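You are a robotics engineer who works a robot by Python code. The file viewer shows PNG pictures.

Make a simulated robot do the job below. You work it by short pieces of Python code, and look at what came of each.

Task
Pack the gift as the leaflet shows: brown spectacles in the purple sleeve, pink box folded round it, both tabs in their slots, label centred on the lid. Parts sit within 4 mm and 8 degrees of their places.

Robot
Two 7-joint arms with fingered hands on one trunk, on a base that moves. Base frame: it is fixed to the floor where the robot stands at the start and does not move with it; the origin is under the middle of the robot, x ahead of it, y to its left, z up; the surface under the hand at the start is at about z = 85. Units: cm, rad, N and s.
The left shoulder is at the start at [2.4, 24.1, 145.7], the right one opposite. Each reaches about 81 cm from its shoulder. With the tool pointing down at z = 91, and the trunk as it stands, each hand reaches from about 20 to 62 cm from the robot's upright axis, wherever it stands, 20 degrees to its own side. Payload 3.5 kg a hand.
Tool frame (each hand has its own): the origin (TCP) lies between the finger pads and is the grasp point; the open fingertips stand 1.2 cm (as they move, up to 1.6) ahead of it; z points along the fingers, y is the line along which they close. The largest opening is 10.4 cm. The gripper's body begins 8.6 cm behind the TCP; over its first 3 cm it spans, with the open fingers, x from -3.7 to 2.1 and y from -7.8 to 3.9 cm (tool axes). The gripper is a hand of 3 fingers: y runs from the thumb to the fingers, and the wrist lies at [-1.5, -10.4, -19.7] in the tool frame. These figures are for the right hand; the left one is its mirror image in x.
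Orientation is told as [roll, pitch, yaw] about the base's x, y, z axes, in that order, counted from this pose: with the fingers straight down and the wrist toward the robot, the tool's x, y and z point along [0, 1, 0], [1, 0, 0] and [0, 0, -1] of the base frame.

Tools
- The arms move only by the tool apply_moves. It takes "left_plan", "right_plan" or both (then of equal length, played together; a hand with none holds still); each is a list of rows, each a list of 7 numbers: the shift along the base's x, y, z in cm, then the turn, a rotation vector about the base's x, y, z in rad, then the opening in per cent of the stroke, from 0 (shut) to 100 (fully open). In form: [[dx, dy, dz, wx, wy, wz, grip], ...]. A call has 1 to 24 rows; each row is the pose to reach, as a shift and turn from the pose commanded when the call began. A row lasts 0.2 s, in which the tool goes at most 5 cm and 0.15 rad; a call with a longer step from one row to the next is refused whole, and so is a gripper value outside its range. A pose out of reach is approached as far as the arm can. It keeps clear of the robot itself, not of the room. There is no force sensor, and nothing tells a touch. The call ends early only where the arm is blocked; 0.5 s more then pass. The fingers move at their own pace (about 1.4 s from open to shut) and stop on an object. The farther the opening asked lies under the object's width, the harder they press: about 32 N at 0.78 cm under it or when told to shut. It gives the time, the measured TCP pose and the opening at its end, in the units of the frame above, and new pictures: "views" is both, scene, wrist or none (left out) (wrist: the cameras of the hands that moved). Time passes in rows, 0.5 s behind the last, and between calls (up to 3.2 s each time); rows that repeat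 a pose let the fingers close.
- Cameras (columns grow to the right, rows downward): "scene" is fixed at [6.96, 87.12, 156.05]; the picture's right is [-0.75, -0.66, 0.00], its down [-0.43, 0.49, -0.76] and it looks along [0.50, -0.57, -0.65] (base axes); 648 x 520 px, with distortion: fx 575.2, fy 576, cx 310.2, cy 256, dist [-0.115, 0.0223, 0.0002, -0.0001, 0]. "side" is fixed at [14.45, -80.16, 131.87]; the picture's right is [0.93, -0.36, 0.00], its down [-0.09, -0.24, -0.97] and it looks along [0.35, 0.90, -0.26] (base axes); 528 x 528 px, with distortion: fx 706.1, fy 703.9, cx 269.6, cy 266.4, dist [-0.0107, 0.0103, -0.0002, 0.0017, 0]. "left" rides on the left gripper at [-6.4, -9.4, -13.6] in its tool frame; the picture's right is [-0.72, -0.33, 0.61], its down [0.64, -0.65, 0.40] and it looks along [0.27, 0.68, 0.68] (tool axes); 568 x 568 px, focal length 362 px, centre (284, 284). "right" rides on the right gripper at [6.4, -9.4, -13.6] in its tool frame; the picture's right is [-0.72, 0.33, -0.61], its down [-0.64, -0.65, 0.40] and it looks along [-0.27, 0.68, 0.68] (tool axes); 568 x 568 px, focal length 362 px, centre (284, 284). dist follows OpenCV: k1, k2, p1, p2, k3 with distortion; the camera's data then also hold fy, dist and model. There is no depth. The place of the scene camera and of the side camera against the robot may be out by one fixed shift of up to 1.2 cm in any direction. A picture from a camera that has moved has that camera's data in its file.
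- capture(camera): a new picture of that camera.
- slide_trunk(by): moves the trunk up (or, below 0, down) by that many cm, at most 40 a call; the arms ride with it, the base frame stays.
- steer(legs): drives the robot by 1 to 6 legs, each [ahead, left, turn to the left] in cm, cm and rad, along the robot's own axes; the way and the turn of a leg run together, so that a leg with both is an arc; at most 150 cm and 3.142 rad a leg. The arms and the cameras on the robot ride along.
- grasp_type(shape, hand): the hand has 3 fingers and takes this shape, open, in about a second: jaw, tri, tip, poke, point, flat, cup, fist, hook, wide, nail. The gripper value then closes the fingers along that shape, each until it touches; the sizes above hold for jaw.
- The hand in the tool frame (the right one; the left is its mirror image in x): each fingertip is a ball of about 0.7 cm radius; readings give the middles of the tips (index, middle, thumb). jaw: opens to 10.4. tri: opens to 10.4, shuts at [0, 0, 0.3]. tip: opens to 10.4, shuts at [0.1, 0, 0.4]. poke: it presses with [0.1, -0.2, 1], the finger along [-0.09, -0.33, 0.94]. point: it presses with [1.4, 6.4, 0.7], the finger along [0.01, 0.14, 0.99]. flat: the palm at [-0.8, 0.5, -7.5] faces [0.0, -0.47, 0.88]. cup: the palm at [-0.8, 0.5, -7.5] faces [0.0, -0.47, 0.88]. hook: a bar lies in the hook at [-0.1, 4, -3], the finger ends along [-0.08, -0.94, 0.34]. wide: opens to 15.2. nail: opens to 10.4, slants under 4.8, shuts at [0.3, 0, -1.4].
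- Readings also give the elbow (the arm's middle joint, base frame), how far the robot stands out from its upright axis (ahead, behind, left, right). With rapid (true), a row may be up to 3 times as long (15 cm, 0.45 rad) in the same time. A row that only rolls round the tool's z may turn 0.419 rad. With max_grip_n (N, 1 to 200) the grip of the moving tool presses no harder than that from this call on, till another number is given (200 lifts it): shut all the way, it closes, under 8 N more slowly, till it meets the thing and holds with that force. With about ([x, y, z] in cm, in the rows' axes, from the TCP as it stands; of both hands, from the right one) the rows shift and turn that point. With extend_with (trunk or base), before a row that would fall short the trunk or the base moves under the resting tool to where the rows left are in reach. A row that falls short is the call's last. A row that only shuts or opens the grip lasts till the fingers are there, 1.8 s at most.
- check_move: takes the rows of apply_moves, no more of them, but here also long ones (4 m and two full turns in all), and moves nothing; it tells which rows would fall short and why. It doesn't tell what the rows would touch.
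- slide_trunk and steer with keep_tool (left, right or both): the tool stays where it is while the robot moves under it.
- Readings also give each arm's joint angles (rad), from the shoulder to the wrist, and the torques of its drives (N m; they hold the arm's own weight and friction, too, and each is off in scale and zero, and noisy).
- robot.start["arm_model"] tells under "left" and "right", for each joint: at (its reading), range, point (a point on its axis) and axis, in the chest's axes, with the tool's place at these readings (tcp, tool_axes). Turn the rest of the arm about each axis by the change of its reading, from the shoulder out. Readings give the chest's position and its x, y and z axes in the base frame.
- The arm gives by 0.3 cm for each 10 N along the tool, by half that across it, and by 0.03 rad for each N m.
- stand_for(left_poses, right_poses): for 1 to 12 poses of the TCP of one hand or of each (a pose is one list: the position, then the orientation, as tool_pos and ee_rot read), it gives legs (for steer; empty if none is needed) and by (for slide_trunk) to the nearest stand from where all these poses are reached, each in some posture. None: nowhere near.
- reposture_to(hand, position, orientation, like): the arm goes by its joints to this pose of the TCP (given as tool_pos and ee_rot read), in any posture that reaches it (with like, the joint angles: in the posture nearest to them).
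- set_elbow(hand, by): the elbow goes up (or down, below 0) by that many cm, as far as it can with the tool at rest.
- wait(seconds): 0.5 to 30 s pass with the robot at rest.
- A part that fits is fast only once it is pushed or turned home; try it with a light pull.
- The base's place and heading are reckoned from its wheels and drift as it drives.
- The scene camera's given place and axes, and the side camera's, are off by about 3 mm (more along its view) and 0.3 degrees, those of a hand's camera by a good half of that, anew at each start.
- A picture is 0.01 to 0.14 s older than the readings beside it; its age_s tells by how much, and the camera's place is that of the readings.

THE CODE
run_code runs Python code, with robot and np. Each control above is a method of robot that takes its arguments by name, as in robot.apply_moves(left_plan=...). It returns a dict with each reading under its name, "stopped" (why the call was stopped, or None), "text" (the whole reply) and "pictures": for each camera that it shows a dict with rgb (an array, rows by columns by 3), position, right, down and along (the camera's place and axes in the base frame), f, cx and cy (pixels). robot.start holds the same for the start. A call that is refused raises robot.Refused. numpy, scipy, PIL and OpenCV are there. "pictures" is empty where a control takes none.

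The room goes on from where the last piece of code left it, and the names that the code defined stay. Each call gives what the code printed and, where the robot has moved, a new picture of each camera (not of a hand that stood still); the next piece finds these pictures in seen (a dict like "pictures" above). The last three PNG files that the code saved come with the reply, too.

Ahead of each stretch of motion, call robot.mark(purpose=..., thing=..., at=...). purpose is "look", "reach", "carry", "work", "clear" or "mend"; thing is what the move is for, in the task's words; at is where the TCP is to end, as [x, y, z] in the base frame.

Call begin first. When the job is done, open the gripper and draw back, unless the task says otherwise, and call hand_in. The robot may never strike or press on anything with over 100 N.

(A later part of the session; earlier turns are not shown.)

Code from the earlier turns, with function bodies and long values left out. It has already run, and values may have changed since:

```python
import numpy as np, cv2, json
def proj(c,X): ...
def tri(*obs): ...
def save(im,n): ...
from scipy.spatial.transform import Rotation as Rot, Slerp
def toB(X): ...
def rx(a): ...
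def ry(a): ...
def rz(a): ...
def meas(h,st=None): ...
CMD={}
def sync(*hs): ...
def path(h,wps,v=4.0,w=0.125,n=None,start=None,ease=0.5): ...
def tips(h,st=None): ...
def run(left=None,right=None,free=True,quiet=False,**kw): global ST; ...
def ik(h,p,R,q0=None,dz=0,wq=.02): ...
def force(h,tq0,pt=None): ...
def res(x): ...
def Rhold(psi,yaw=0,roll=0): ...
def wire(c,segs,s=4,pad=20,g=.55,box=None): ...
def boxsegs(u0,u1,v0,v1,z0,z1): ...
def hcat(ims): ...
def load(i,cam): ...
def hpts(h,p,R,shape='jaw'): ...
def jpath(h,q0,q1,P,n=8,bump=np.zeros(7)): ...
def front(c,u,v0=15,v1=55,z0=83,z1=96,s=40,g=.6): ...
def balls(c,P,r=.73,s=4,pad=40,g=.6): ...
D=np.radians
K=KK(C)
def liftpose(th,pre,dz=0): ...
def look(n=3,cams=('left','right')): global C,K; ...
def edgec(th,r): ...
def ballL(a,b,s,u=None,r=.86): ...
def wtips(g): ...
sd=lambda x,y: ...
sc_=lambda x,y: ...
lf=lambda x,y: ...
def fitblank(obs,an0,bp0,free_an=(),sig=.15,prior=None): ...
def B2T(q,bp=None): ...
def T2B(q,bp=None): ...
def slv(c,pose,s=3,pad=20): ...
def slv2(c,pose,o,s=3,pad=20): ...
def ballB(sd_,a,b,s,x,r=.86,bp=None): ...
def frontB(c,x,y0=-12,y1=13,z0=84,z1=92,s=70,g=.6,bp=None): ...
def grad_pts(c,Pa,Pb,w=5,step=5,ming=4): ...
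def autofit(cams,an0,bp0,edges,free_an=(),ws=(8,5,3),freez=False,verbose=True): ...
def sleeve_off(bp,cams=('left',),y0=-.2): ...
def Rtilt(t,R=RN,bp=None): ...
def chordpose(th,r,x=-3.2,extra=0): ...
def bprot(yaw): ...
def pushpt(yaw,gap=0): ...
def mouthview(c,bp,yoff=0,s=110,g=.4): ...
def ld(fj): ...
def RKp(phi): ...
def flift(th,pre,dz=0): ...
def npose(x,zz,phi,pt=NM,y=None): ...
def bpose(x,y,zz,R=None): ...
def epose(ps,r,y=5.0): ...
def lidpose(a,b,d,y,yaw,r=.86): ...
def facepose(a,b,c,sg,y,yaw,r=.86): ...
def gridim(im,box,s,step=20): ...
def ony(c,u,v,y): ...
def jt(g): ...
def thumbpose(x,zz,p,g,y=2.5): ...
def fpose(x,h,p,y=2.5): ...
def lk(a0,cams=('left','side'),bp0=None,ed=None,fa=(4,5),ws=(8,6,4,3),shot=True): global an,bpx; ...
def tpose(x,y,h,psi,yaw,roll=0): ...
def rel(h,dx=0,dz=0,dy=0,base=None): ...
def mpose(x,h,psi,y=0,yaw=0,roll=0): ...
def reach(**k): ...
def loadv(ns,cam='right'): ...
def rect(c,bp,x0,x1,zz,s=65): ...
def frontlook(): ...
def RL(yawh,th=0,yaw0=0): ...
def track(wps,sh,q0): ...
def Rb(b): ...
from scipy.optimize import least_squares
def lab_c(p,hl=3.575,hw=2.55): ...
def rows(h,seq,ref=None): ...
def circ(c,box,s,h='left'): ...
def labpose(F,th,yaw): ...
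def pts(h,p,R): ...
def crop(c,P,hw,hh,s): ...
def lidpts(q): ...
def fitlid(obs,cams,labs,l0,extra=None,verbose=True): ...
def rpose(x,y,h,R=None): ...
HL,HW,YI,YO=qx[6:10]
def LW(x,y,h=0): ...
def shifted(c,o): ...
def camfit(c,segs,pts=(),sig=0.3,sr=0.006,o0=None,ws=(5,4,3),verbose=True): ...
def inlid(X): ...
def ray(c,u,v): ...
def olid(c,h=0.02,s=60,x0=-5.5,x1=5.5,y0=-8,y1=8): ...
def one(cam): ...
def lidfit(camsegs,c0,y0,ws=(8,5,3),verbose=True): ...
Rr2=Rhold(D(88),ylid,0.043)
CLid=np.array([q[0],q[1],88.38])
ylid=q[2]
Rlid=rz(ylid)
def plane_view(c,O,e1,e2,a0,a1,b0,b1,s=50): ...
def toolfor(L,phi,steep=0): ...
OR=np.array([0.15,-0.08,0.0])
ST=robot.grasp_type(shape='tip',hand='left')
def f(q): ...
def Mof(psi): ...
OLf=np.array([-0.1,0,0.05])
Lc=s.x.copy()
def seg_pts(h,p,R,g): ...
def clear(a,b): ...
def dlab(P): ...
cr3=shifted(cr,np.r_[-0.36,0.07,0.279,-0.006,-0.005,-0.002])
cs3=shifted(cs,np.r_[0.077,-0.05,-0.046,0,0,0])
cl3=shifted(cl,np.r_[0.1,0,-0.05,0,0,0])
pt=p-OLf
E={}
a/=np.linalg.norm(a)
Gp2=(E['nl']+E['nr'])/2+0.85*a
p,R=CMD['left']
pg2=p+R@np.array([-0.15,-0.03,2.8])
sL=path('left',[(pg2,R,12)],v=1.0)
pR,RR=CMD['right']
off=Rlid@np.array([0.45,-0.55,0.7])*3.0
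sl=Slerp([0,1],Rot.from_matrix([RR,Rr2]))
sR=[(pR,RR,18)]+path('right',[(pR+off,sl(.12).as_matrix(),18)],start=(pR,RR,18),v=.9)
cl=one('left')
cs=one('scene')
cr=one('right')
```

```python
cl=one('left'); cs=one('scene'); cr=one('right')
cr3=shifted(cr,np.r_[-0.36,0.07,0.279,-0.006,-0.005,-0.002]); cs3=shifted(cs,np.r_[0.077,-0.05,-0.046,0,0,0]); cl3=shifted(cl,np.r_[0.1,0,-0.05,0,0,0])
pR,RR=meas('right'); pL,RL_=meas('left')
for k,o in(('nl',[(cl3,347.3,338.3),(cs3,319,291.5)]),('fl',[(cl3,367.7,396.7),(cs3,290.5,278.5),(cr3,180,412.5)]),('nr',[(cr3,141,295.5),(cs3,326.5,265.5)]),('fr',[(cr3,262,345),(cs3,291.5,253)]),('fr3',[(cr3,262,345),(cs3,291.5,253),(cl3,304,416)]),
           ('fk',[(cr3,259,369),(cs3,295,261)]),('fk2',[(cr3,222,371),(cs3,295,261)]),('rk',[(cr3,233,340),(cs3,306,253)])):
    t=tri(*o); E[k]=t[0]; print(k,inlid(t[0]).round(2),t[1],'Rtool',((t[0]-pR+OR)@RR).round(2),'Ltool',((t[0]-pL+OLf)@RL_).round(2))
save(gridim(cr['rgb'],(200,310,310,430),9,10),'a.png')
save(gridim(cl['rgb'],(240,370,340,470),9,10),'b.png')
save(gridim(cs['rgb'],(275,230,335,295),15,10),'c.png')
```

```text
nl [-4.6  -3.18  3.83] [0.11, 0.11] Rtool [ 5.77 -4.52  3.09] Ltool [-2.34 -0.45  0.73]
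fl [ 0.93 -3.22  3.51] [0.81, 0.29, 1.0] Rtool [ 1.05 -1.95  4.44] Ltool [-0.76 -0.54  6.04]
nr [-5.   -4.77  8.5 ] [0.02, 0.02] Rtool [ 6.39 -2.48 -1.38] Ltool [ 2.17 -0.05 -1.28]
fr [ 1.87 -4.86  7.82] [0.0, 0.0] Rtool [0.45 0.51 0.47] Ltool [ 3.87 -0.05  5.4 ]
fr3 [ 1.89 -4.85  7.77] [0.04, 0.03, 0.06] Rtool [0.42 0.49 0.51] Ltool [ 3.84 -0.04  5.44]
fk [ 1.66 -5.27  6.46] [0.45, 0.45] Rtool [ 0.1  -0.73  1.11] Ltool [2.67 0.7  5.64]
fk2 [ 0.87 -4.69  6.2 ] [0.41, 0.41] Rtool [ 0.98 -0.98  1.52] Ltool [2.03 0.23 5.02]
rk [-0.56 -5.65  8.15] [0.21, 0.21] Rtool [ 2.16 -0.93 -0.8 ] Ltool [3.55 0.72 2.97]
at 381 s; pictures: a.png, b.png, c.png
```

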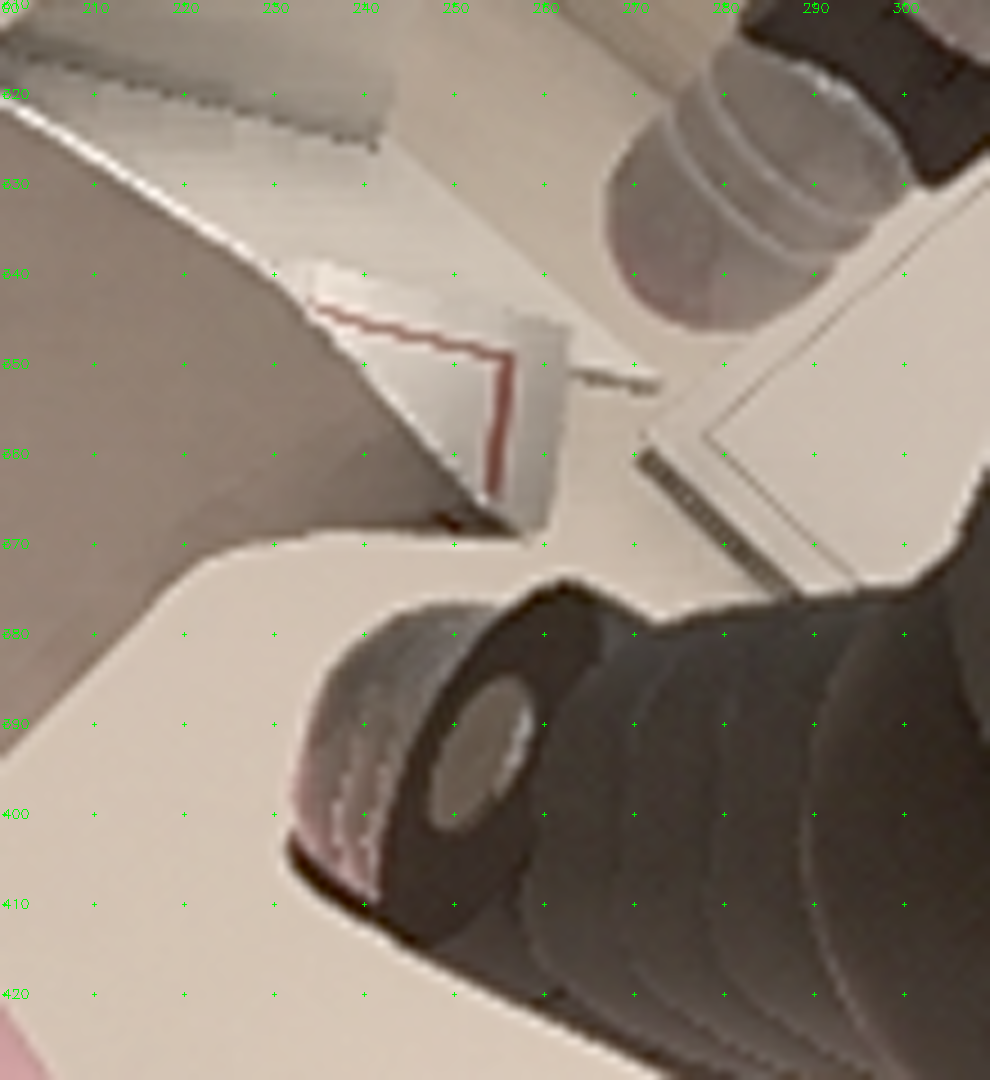

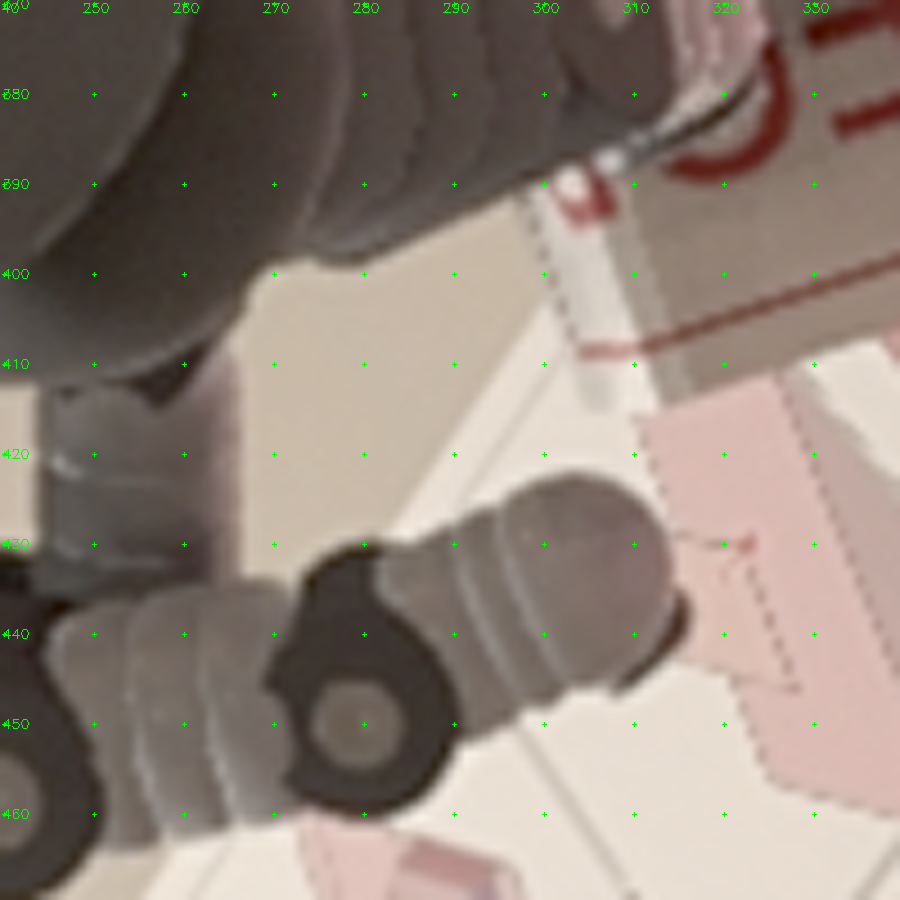

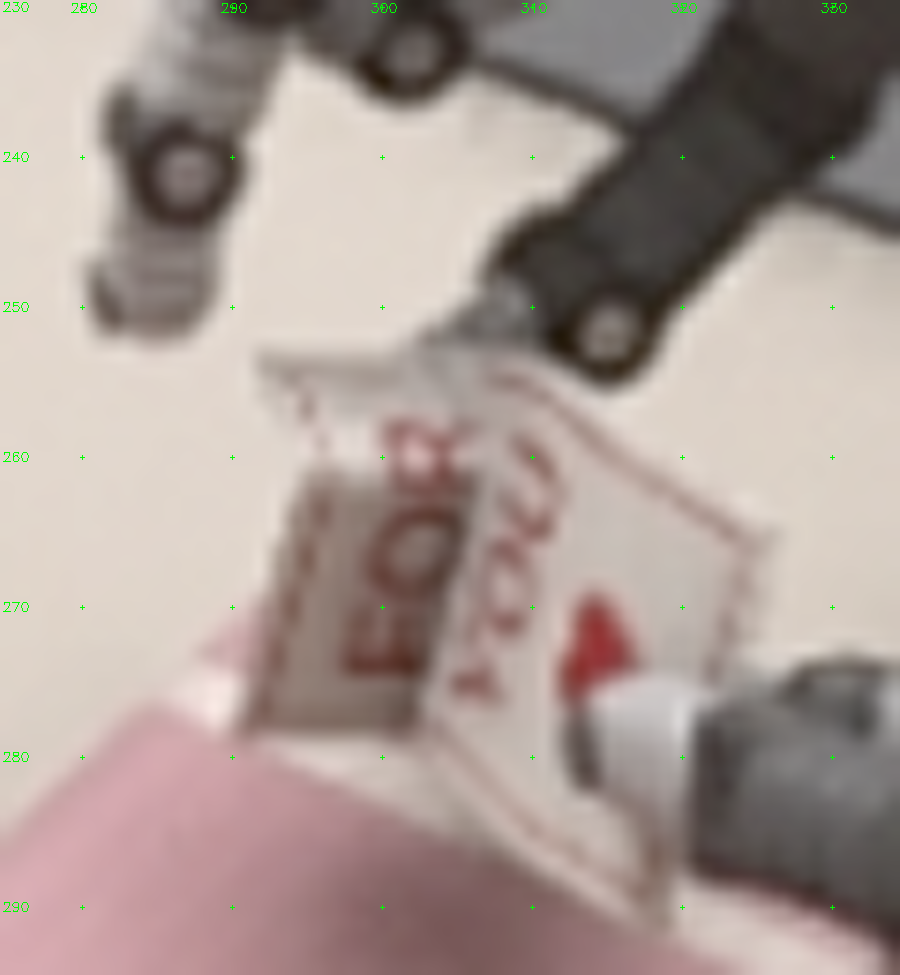

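```python
print(ST['left_joint torques'],ST['left_tool_pos'],toB(np.array([54.58,26.16,94.45])).round(2))
print('force exerted by left arm',force('left',np.array([8.83,-0.56,3.03,3.82,-0.8,0.43,0.01])))
print('thumb in Ltool',((tips('right')[2]-OR-pL+OLf)@RL_).round(2),'index',((tips('right')[0]-OR-pL+OLf)@RL_).round(2),'tcp',((pR-OR-pL+OLf)@RL_).round(2))
print(RL_.round(2))
cd=one('side')
save(crop(cd,pL+[3,0,0],50,40,9),'a.png')
```

```text
[7.65, -0.2, 2.56, 3.88, -0.35, 0.09, 0.09] [50.09, 33.84, 94.52] [50.06 34.02 94.45]
force exerted by left arm [-2.5  1.9 -0.6]
thumb in Ltool [2.4  1.98 4.73] index [ 4.84 -0.68  6.02] tcp [3.98 0.77 5.41]
[[ 0.33 -0.07  0.94]
 [-0.26 -0.97  0.02]
 [ 0.91 -0.25 -0.33]]
at 381 s; pictures: a.png
```

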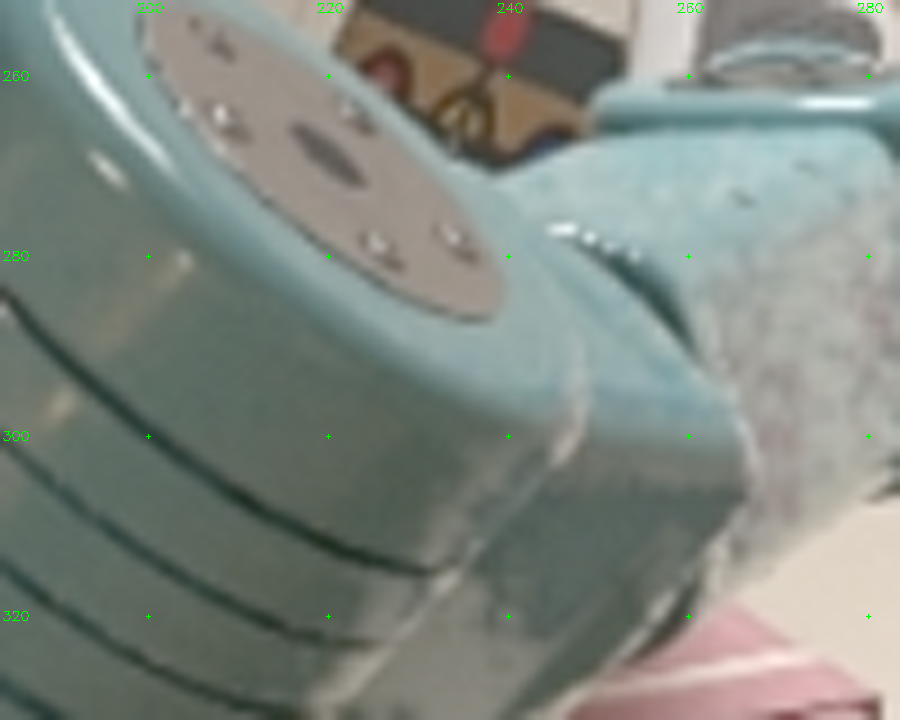

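```python
pR,RR=CMD['right']; sl=Slerp([0,1],Rot.from_matrix([RR,Rr2]))
Rk=sl(.15).as_matrix(); th=np.array([0.1,-1.8,0.3])
Tn=pR+RR@th+RL_@np.array([-0.4,-0.8,4.3]); pk=Tn-Rk@th
sR=path('right',[(pk,Rk,18)],v=.8)
print(len(sR),inlid(Tn-OR),[clear((*CMD['left'],0),w)[0] for w in sR]); assert reach(right=sR)
robot.mark(purpose='clear',thing='label',at=toB(pk).tolist())
run(right=sR)
print(ST['left_fingertips'],force('left',np.array([8.83,-0.56,3.03,3.82,-0.8,0.43,0.01])))
cl=one('left'); cs=one('scene'); cr=one('right')
save(gridim(cr['rgb'],(0,230,320,490),3.3,20),'a.png')
save(gridim(cl['rgb'],(260,290,450,440),5.5,10),'b.png')
save(gridim(cs['rgb'],(260,235,370,310),9,10),'c.png')
```

```text
7 [ 4.888 -5.314  4.717] [4.6, 5.0, 5.4, 5.9, 6.4, 6.5, 6.5]
right tcp [65.02 25.44 94.51] rpy [ 0.213 -0.65   0.945] err [-0.07 -0.01  0.11] [ 0.002 -0.002  0.005] w 1.83 tip
   tips [[65.85, 26.81, 95.31], [64.71, 21.83, 97.86], [64.22, 24.56, 93.26]] tool [[0.06, 1.76, 0.35], [-0.86, -0.45, -4.84], [0.07, -1.7, 0.3]]
   q [0.855, 0.639, -1.171, 1.454, 2.304, -0.377, -1.243] tq [12.01, 2.58, 5.99, 3.71, 0.39, 0.17, 0.15] elbow [ 36. -10. 110.]
t 382.9 chest [ 15.6  29.6 127.7] stopped None
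[[-0.23, 0.25, 0.37], [0.92, -0.35, -5.74], [-0.01, -0.8, 0.22]] [ 0.9 -1.1 -0.8]
at 383 s; pictures: scene, right, side, a.png, b.png, c.png
```

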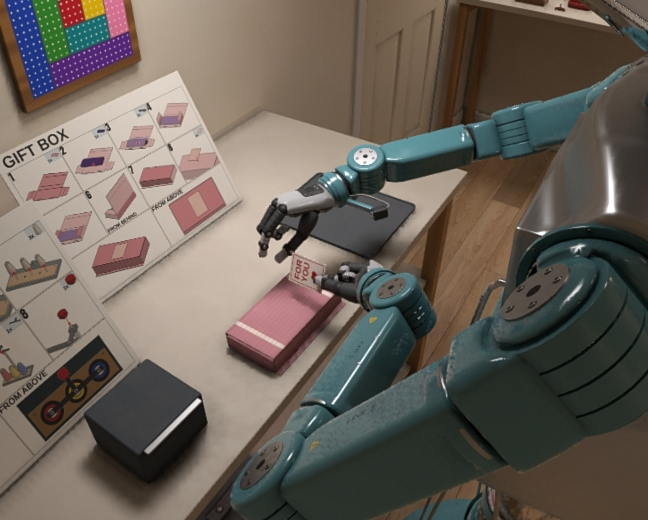

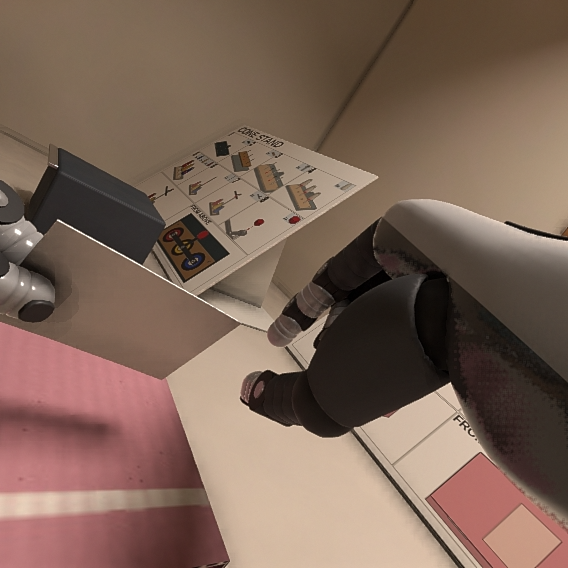

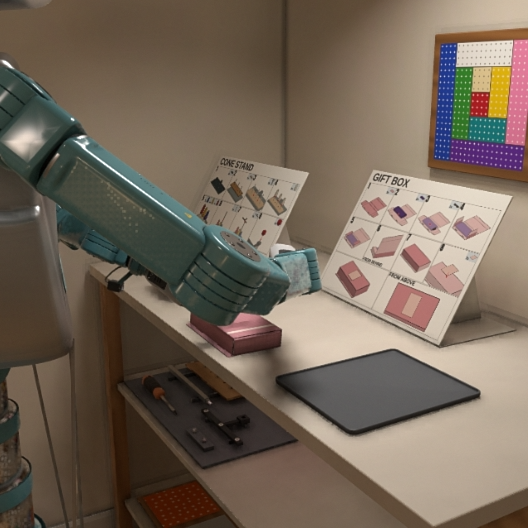

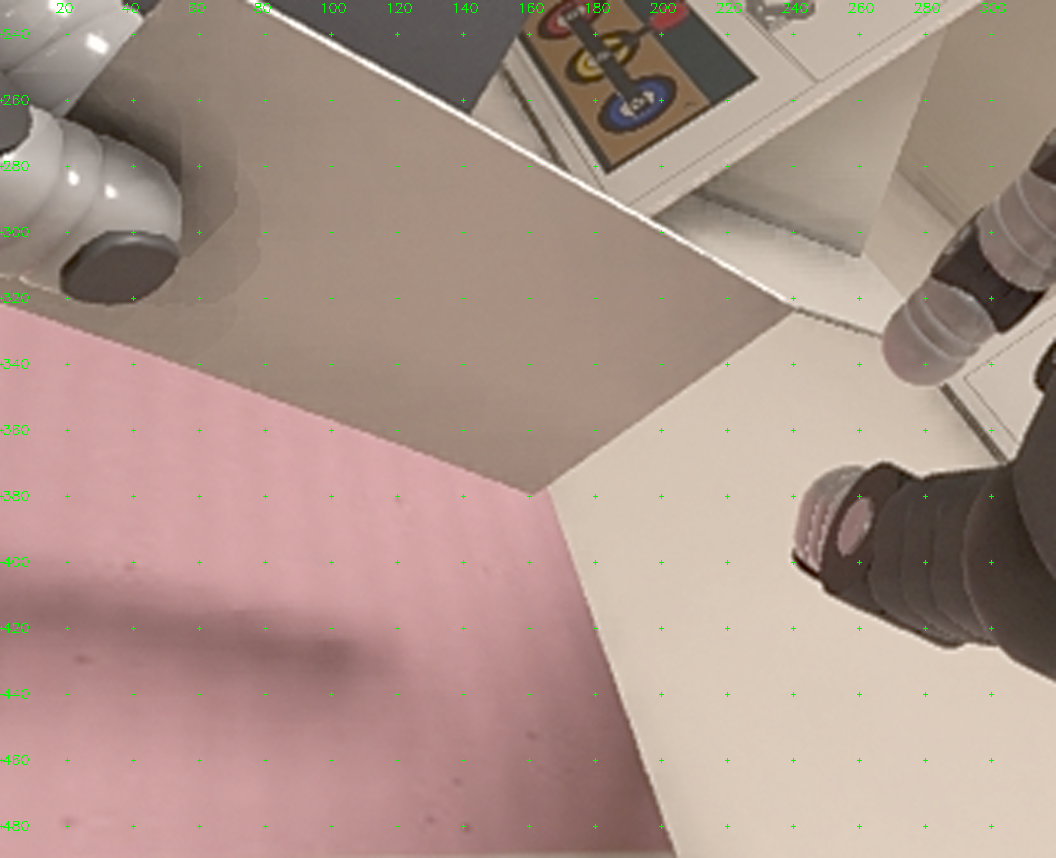

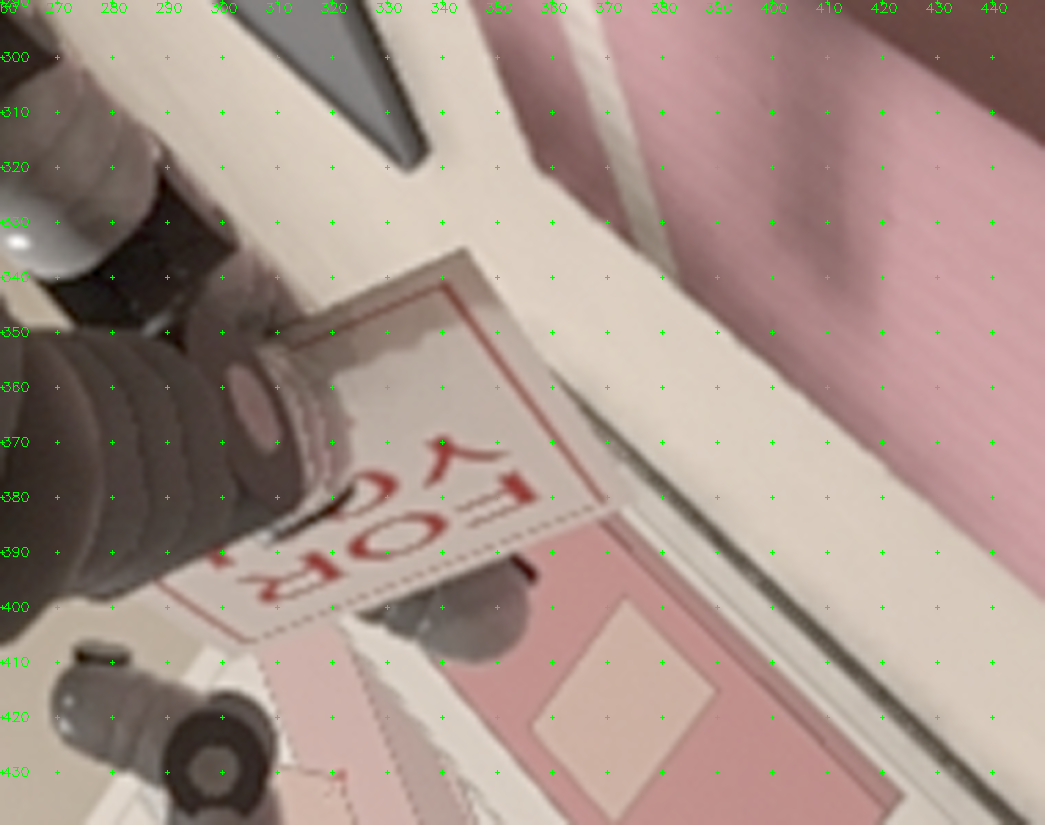

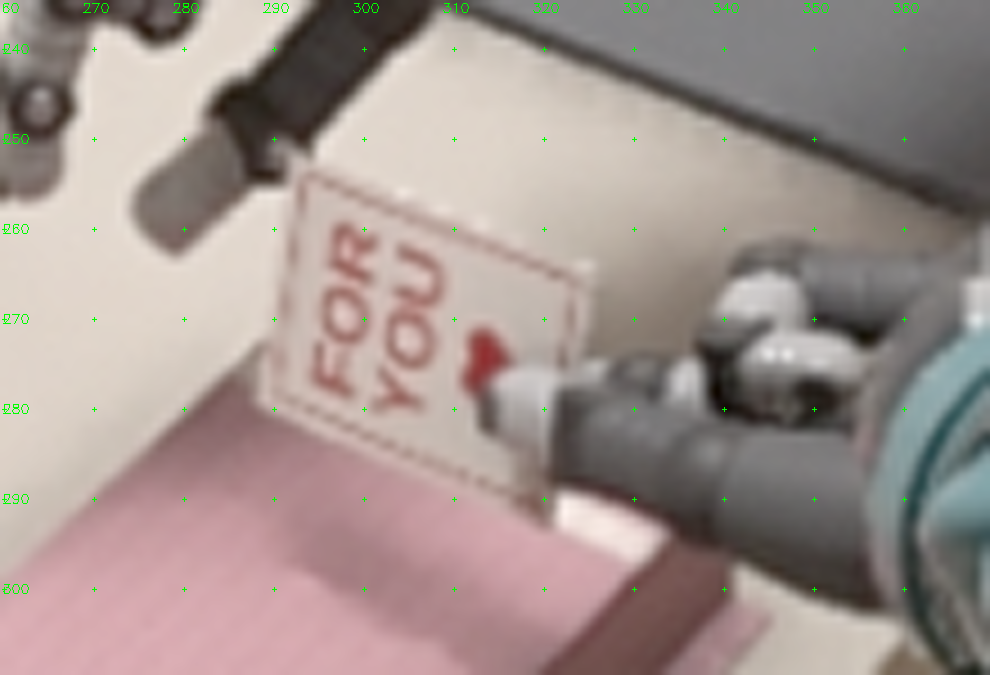

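```python
cr3=shifted(cr,np.r_[-0.3,0.07,0.2,-0.004,-0.004,-0.002]); cs3=shifted(cs,np.r_[0.077,-0.05,-0.046,0,0,0]); cl3=shifted(cl,np.r_[0.1,0,-0.05,0,0,0])
ob=[(cl3,'nl',344,335),(cl3,'fl',374.5,381.5),(cl3,'fr',301.5,409),(cr3,'fl',161,379.7),(cr3,'fr',241,322.5),(cr3,'nr',58,220),(cs3,'nl',319.7,293),(cs3,'fl',288,280),(cs3,'fr',291.3,250.7),(cs3,'nr',326,264.3)]
def f(q):
    C_=lab_c(q); return np.concatenate([(proj(c,C_[k][None])[0]-[u,v])*(0.4 if c is cr3 else 1) for c,k,u,v in ob])
s=least_squares(f,Lc); print(s.fun.round(1)); C_=lab_c(s.x)
sync(); pL,RL_=CMD['left']; pt=pL-OLf
for k in C_: print(k,inlid(C_[k]).round(2),((C_[k]-pt)@RL_).round(2))
Lw=Rot.from_rotvec(s.x[3:]).as_matrix(); M=RL_.T@Lw; print(M.round(2))
Ft=((C_['fl']+C_['fr'])/2-pt)@RL_
pinL=np.array([-0.12,-0.28,0.3]); print('pinch in label',((pt+RL_@pinL-s.x[:3])@Lw).round(2))
def lpose(x,y,h,th,yaw=0,roll=0):
    Rt=Rlid@rz(yaw)@ry(D(th))@rx(roll)@M.T
    return LW(x,y,h)+OLf-Rt@Ft,Rt
for th in(20,24):
    P,Rt=lpose(3.8,0,0,th); q,e=ik('left',P,Rt)
    S,r=seg_pts('left',P-OLf,Rt,0)
    print(th,P.round(1),Rt[:,2].round(2),Rt[:,1].round(2),q.round(2),round(e,2),'wrist',(P+Rt@[1.5,-10.4,-19.7]).round(0),clear((P,Rt,0),(rpose(2.6,0,.9),Rr2,18)),[(inlid(a)-[0,0,b]).round(1).tolist() for a,b in zip(S[:3],r)])
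```

```text
[ 0.3 -0.4  1.7 -0.6 -1.1  0.2  0.8 -0.8  1.2  0.5  0.8 -0.9  1.5  1.3 -0.4 -0.2  0.9  0.2  0.6  0.1]
nl [-5.28 -2.92  3.88] [-2.58 -0.45  0.05]
fl [ 1.79 -3.47  2.99] [-0.87  0.06  6.98]
fr [ 2.22 -5.54  7.62] [4.   0.91 5.71]
nr [-4.85 -5.    8.52] [ 2.29  0.4  -1.21]
[[ 0.24 -0.95  0.18]
 [ 0.07 -0.17 -0.98]
 [ 0.97  0.25  0.03]]
pinch in label [-2.73  0.24  0.28]
20 [56.9 30.1 90.7] [ 0.93  0.22 -0.31] [-0.27 -0.16 -0.95] [ 1.01  0.1  -1.64  1.72  0.32 -1.67 -1.22] 0.0 wrist [ 42.  26. 107.] (3.7, 6, 1) [[-2.2, -0.0, 0.7], [-4.0, -0.6, -0.1], [-6.6, -1.4, -0.8]]
24 [57.1 30.1 91.1] [ 0.9   0.22 -0.37] [-0.34 -0.16 -0.93] [ 1.03  0.1  -1.61  1.71  0.41 -1.68 -1.26] 0.0 wrist [ 43.  26. 108.] (3.6, 6, 1) [[-2.1, -0.0, 1.2], [-3.9, -0.6, 0.5], [-6.5, -1.4, -0.1]]
at 383 s; pictures: none, as the robot has not moved
```

```python
Rr2=Rhold(D(88),ylid,0.035); tm=np.array([0.06,-0.03,0.33])
ph,Rh=lpose(3.6,0,1.6,29)
pR,RR=CMD['right']; slR=Slerp([0,1],Rot.from_matrix([RR,Rr2])); slL=Slerp([0,1],Rot.from_matrix([RL_,Rh]))
N=15
sL=path('left',[((pL+ph)/2+[0,0,.8],slL(.55).as_matrix(),0),(ph,Rh,0)],n=N-2); sL+=[sL[-1]]*2
sR=path('right',[(rpose(6.0,-2.8,6.6),slR(.6).as_matrix(),18),(rpose(2.8,0,4.4),Rr2,18)],n=N,v=1.0)
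print(len(sL),len(sR))
def labq(p,R): return np.r_[p-OLf+R@(Ft-M[:,0]*3.575),Rot.from_matrix(R@M).as_rotvec()]
def dl(P,q):
    w=(P-q[:3])@Rot.from_rotvec(q[3:]).as_matrix(); return np.linalg.norm(np.r_[np.maximum(np.abs(w[:2])-[3.575,2.55],0),w[2]])
print('label low',[round(float(min(inlid(v)[2] for v in lab_c(labq(p,R)).values())),1) for p,R,g in sL])
print('label-right',[round(float(min(dl(a,labq(*l[:2]))-r for a,r in zip(*seg_pts('right',*w)))),1) for l,w in zip(sL,sR)])
print('hands',[clear(l,w)[0] for l,w in zip(sL,sR)])
assert len(sL)==len(sR) and reach(left=sL,right=sR)
```

```text
15 15
label low [3.0, 2.9, 2.9, 2.8, 2.8, 2.8, 2.8, 2.7, 2.6, 2.3, 2.1, 1.8, 1.6, 1.6, 1.6]
label-right [2.1, 1.9, 1.8, 1.9, 2.1, 2.2, 2.3, 2.3, 2.3, 2.4, 2.5, 2.5, 2.4, 1.9, 1.4]
hands [7.1, 7.6, 7.7, 7.8, 7.9, 8.0, 7.8, 7.6, 7.1, 6.5, 5.8, 5.0, 4.3, 3.9, 3.5]
at 383 s; pictures: scene, side
```

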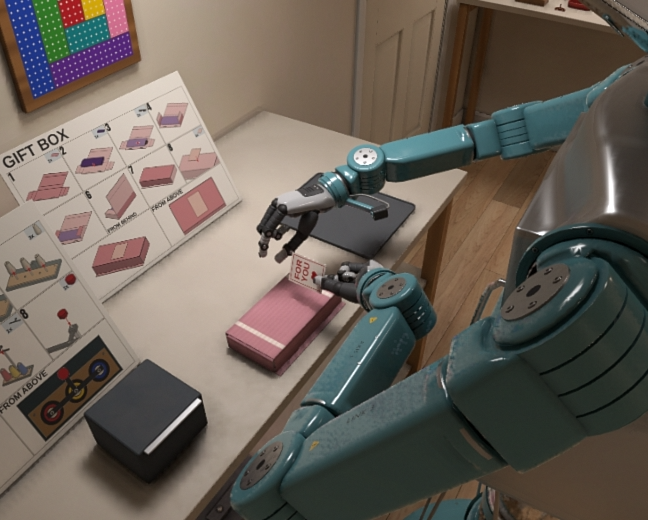

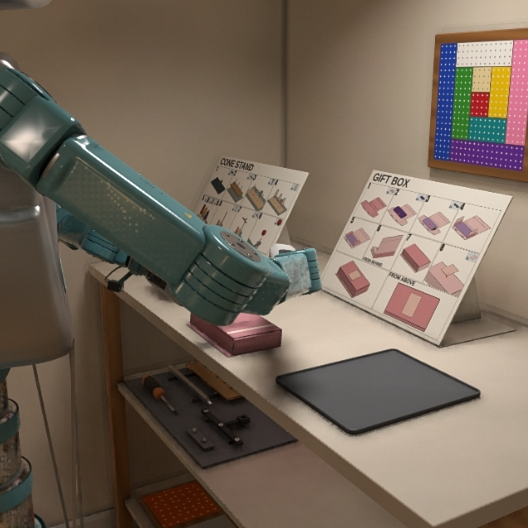

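```python
robot.mark(purpose='carry',thing='label',at=toB(lpose(3.6,0,0,29)[0]).tolist())
run(left=sL,right=sR)
cl=one('left'); cs=one('scene'); cr=one('right'); cd=one('side')
save(gridim(cr['rgb'],(120,200,330,460),4.4,20),'a.png')
save(gridim(cl['rgb'],(240,200,568,480),3.4,20),'b.png')
save(hcat([crop(cd,CLid+[0,0,2],50,40,6),crop(cs,CLid+[0,0,2],50,40,6)]),'c.png')
```

```text
left tcp [56.89 30.05 92.99] rpy [ 0.09   1.107 -2.786] err [-0.22 -0.08 -0.23] [0.    0.    0.005] w 0.01 tip
   tips [[57.04, 30.31, 92.59], [52.31, 27.92, 95.9], [57.41, 30.23, 93.61]] tool [[-0.23, 0.25, 0.37], [0.92, -0.35, -5.74], [-0.01, -0.8, 0.22]]
   q [1.196, 0.096, -1.662, 1.726, 0.658, -1.651, -1.196] tq [11.8, -1.32, 3.98, 2.01, -0.44, -0.2, -0.01] elbow [ 45.  54. 114.]
right tcp [62.53 29.95 92.81] rpy [-0.036 -0.032  1.543] err [ 0.2   0.04 -0.3 ] [-0.003 -0.001  0.003] w 1.83 tip
   tips [[62.53, 31.72, 92.51], [63.2, 29.33, 97.66], [62.42, 28.27, 92.45]] tool [[0.06, 1.76, 0.35], [-0.86, -0.45, -4.84], [0.07, -1.7, 0.3]]
   q [1.44, 0.337, -1.765, 1.293, 1.93, -0.71, -0.84] tq [14.76, -0.84, 6.91, 0.56, 0.49, 0.3, 0.02] elbow [ 46.  -2. 121.]
t 386.3 chest [ 15.6  29.6 127.7] stopped None
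at 386 s; pictures: scene, right, left, side, a.png, b.png, c.png
```

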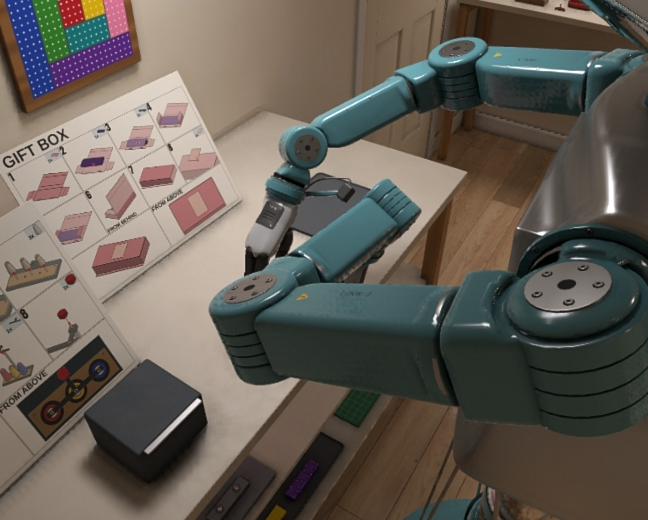

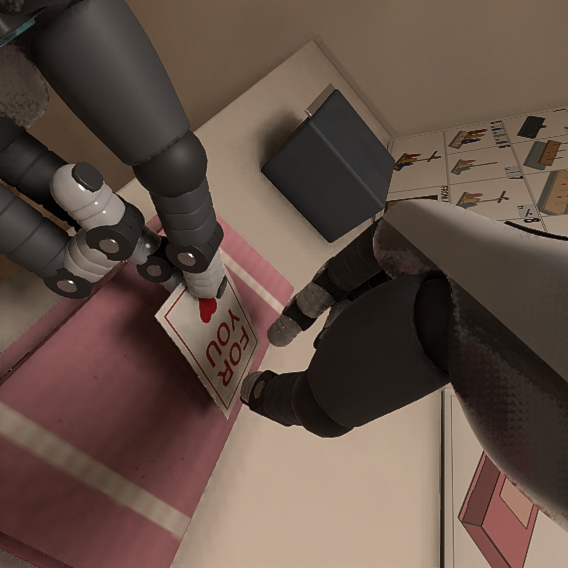

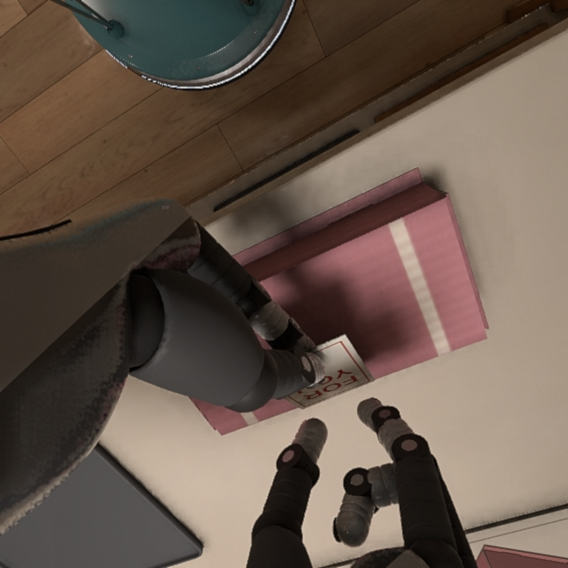

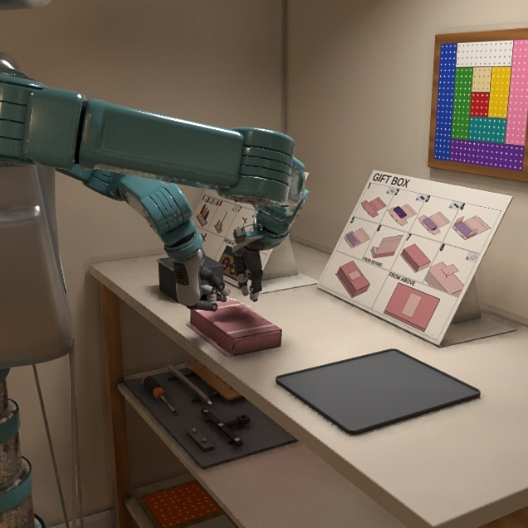

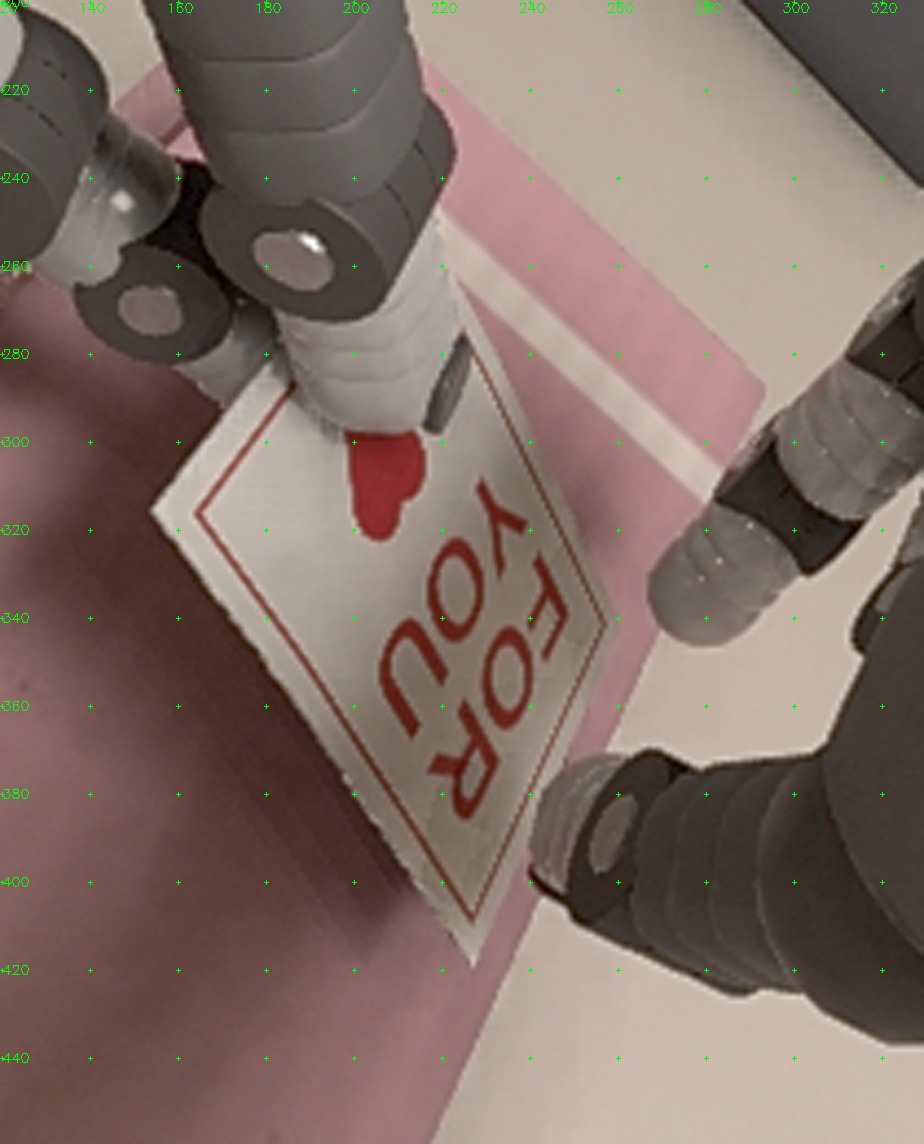

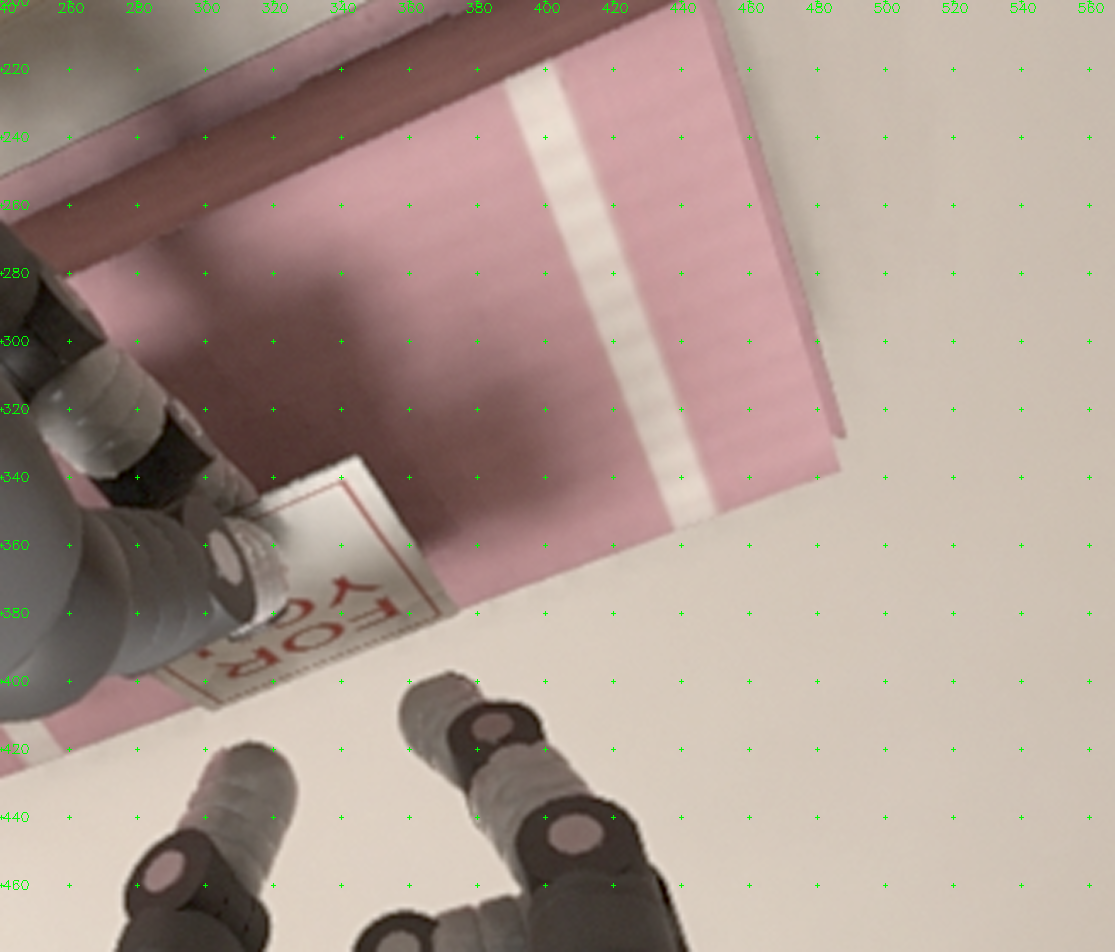

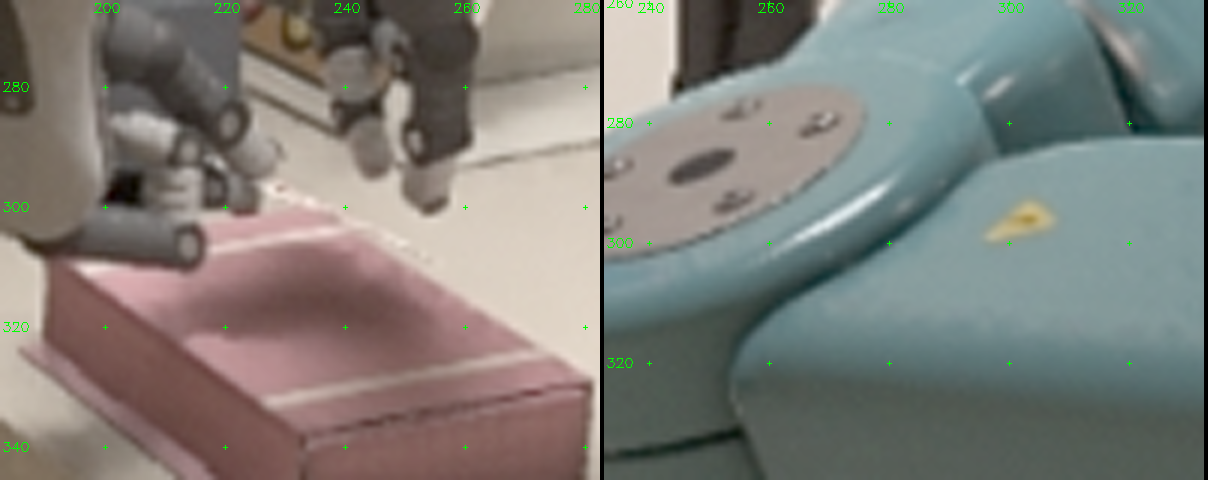

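```python
segsRc=[((HL,-9),(HL,-3)),((-4,-YI),(4.3,-YI)),((-3.5,-YO),(4.3,-YO)),((0,YI),(4.3,YI)),((0,YO),(4.3,YO)),((-2,HW),(4.3,HW)),((-HL,-6),(-HL,-3.5))]
cr2=camfit(cr,segsRc,pts=[((HL,HW),(293.7,288))],o0=-OR)
segsLc=[((-HL,-1),(-HL,6)),((-HL,7.6),(-HL,9.4)),((-4.3,YI),(4.3,YI)),((-4.3,YO),(4.3,YO)),((HL,3.2),(HL,6)),((HL,7.6),(HL,9.3)),((HL,-9.3),(HL,-7.6)),((HL,-6),(HL,-4))]
cl2=camfit(cl,segsLc,pts=[((HL,HW),(487,338.3)),((HL,-YI),(258.5,420.7)),((HL,-YO),(247.3,424.5))],o0=-OLf)
E={}
for k,a,b in(('fl',(260,342),(375,379.5)),('fr',(227,419.5),(302.3,408.7))):
    t=tri((cr2,*a),(cl2,*b)); E[k]=t[0]; print(k,inlid(t[0]).round(2),t[1])
ob=[(cl2,'nl',344.7,333.3),(cl2,'fl',375,379.5),(cl2,'fr',302.3,408.7),(cr2,'fl',260,342),(cr2,'fr',227,419.5),(cr2,'nr',153.7,315.7)]
def f(q):
    C_=lab_c(q,q[6],q[7]); return np.concatenate([(proj(c,C_[k][None])[0]-[u,v]) for c,k,u,v in ob])
s=least_squares(f,np.r_[labq(ph,Rh),3.575,2.55]); print(s.fun.round(1),s.x[6:]); C_=lab_c(s.x,*s.x[6:])
for k in C_: print(k,inlid(C_[k]).round(2))
print('ypr',Rot.from_matrix(Rlid.T@Rot.from_rotvec(s.x[3:6]).as_matrix()).as_euler('ZYX',degrees=True))
cdo=shifted(cd,np.r_[-0.076,-0.04,0.13,0,0,0])
for k,a,b in(('mid PIP',(68,283),(213.7,306)),('idx DIP',(154,270),(219,296))):
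    t=tri((cr2,*a),(cdo,*b)); print(k,inlid(t[0]).round(2),t[1])
print([inlid(t-OLf).round(2) for t in tips('left')])
save(olid(cr2),'a.png'); save(olid(cl2,y0=-10.5,y1=10.5,s=45),'b.png')
```

```text
[-0.123 -0.007 -0.188  0.009  0.001  0.002] [(9, 0.31), (12, 0.39), (12, -0.23), (12, 0.03), (12, 0.21), (10, -0.32), (11, -0.23)]
[ 0.14   0.075  0.076 -0.002  0.006 -0.   ] [(10, -0.06), (12, -0.14), (12, -0.22), (12, 0.15), (12, 0.19), (12, -0.04), (12, 0.12), (12, 0.11)]
fl [3.56 2.38 1.42] [0.02, 0.02]
fr [ 3.69 -2.59  1.49] [0.02, 0.02]
[-0.6 -0.4  0.3 -0.2 -0.7 -0.5  0.8  0.1 -0.1  0.   0.6 -0. ] [3.495 2.507]
nl [-2.55  2.38  4.74]
fl [3.6  2.4  1.41]
fr [ 3.66 -2.61  1.5 ]
nr [-2.48 -2.63  4.83]
ypr [ 0.189 28.502 -1.176]
mid PIP [-5.48 -3.23  4.01] [0.02, 0.02]
idx DIP [-3.57 -1.24  5.08] [0.05, 0.05]
[array([-2.2 ,  0.19,  4.16]), array([-6.85, -2.35,  7.47]), array([-1.83,  0.12,  5.18])]
at 386 s; pictures: a.png, b.png
```

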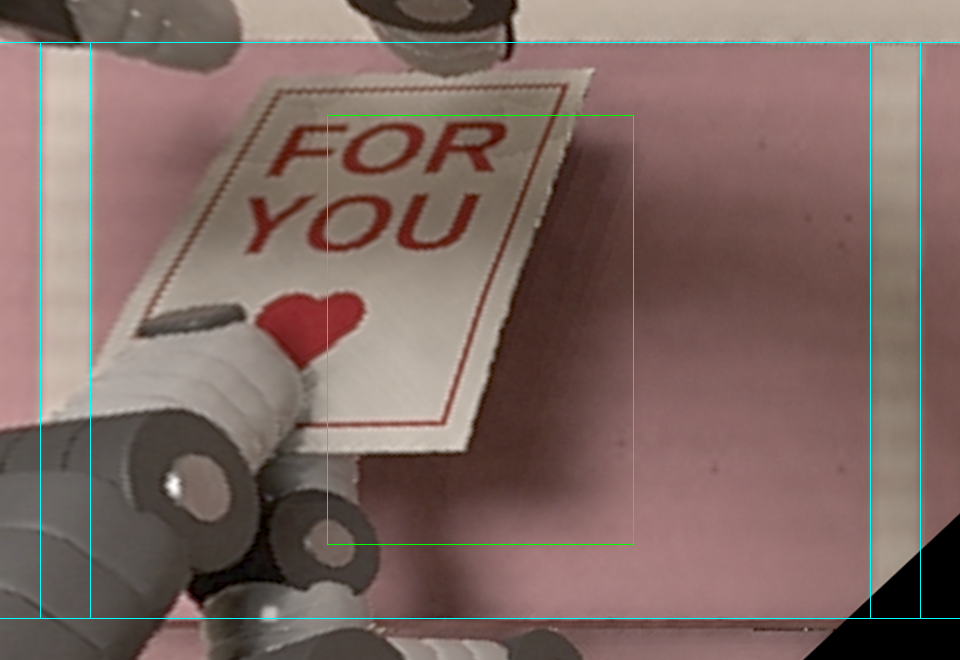

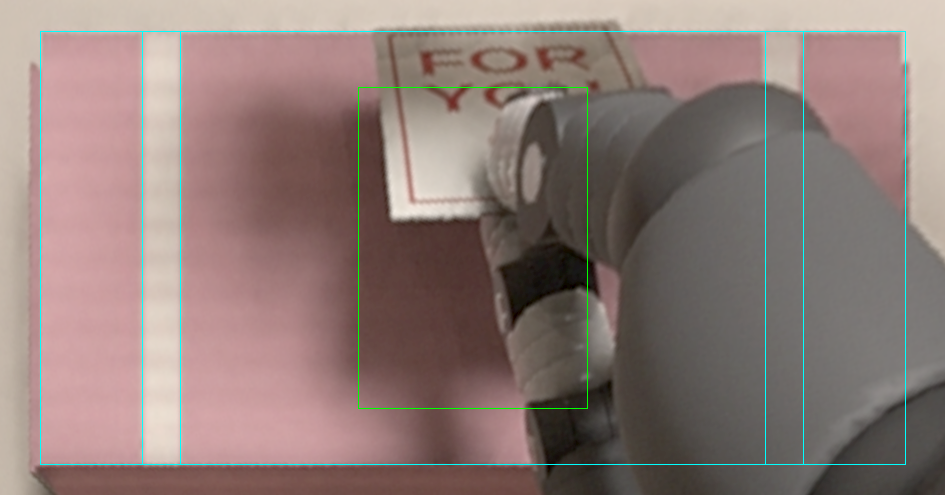

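```python
sync(); pL,RL_=CMD['left']; pR,RR=CMD['right']
Fw=(E['fl']+E['fr'])/2+OLf
dR=Rlid@Rot.from_euler('ZX',[-0.008,0.014]).as_matrix()@Rlid.T
pL2=Fw+Rlid@np.array([-0.09,0.1,-1.38])+dR@(pL-Fw); RL2=dR@RL_
tm=np.array(ST['right_fingertips'])[[0,2]].mean(0); print(tm,[inlid(t-OR).round(2) for t in tips('right')])
Rr2=Rhold(D(88),ylid,0.017)
sL=path('left',[(pL2,RL2,0)],n=5); sL+=[sL[-1]]
sR=path('right',[(rpose(2.55,0,1.85),Rr2,18)],n=6)
assert reach(left=sL,right=sR)
robot.mark(purpose='carry',thing='label',at=toB(pL2).tolist())
run(left=sL,right=sR)
look(4,['left','right']); cl=K['left']; cr=K['right']
save(gridim(cr['rgb'],(120,200,330,460),4.4,20),'a.png')
save(gridim(cl['rgb'],(240,300,510,450),4.2,20),'b.png')
```

```text
[0.065 0.03  0.325] [array([2.99, 1.84, 4.13]), array([ 3.73, -0.54,  9.28]), array([ 2.99, -1.62,  4.07])]
left tcp [56.97 30.1  91.63] rpy [ 0.066  1.114 -2.817] err [ 0.17 -0.05  0.02] [-0.002 -0.003 -0.002] w 0.01 tip
   tips [[57.13, 30.37, 91.24], [52.36, 27.99, 94.5], [57.49, 30.28, 92.25]] tool [[-0.23, 0.25, 0.37], [0.92, -0.35, -5.74], [-0.01, -0.8, 0.22]]
   q [1.176, 0.091, -1.688, 1.698, 0.634, -1.627, -1.203] tq [12.65, -1.05, 3.85, 1.88, -0.44, -0.25, -0.06] elbow [ 44.  53. 113.]
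right tcp [61.99 29.7  90.58] rpy [-0.031 -0.021  1.532] err [-0.09 -0.16  0.02] [ 0.004  0.004 -0.008] w 1.83 tip
   tips [[62.01, 31.47, 90.27], [62.68, 29.12, 95.43], [61.87, 28.01, 90.24]] tool [[0.06, 1.76, 0.35], [-0.86, -0.45, -4.84], [0.07, -1.7, 0.3]]
   q [1.4, 0.326, -1.775, 1.274, 1.902, -0.686, -0.84] tq [14.23, -0.62, 6.53, 0.9, 0.46, 0.26, 0.06] elbow [ 46.  -1. 120.]
t 388.0 chest [ 15.6  29.6 127.7] stopped None
at 388 s; pictures: scene, right, left, side, a.png, b.png
```

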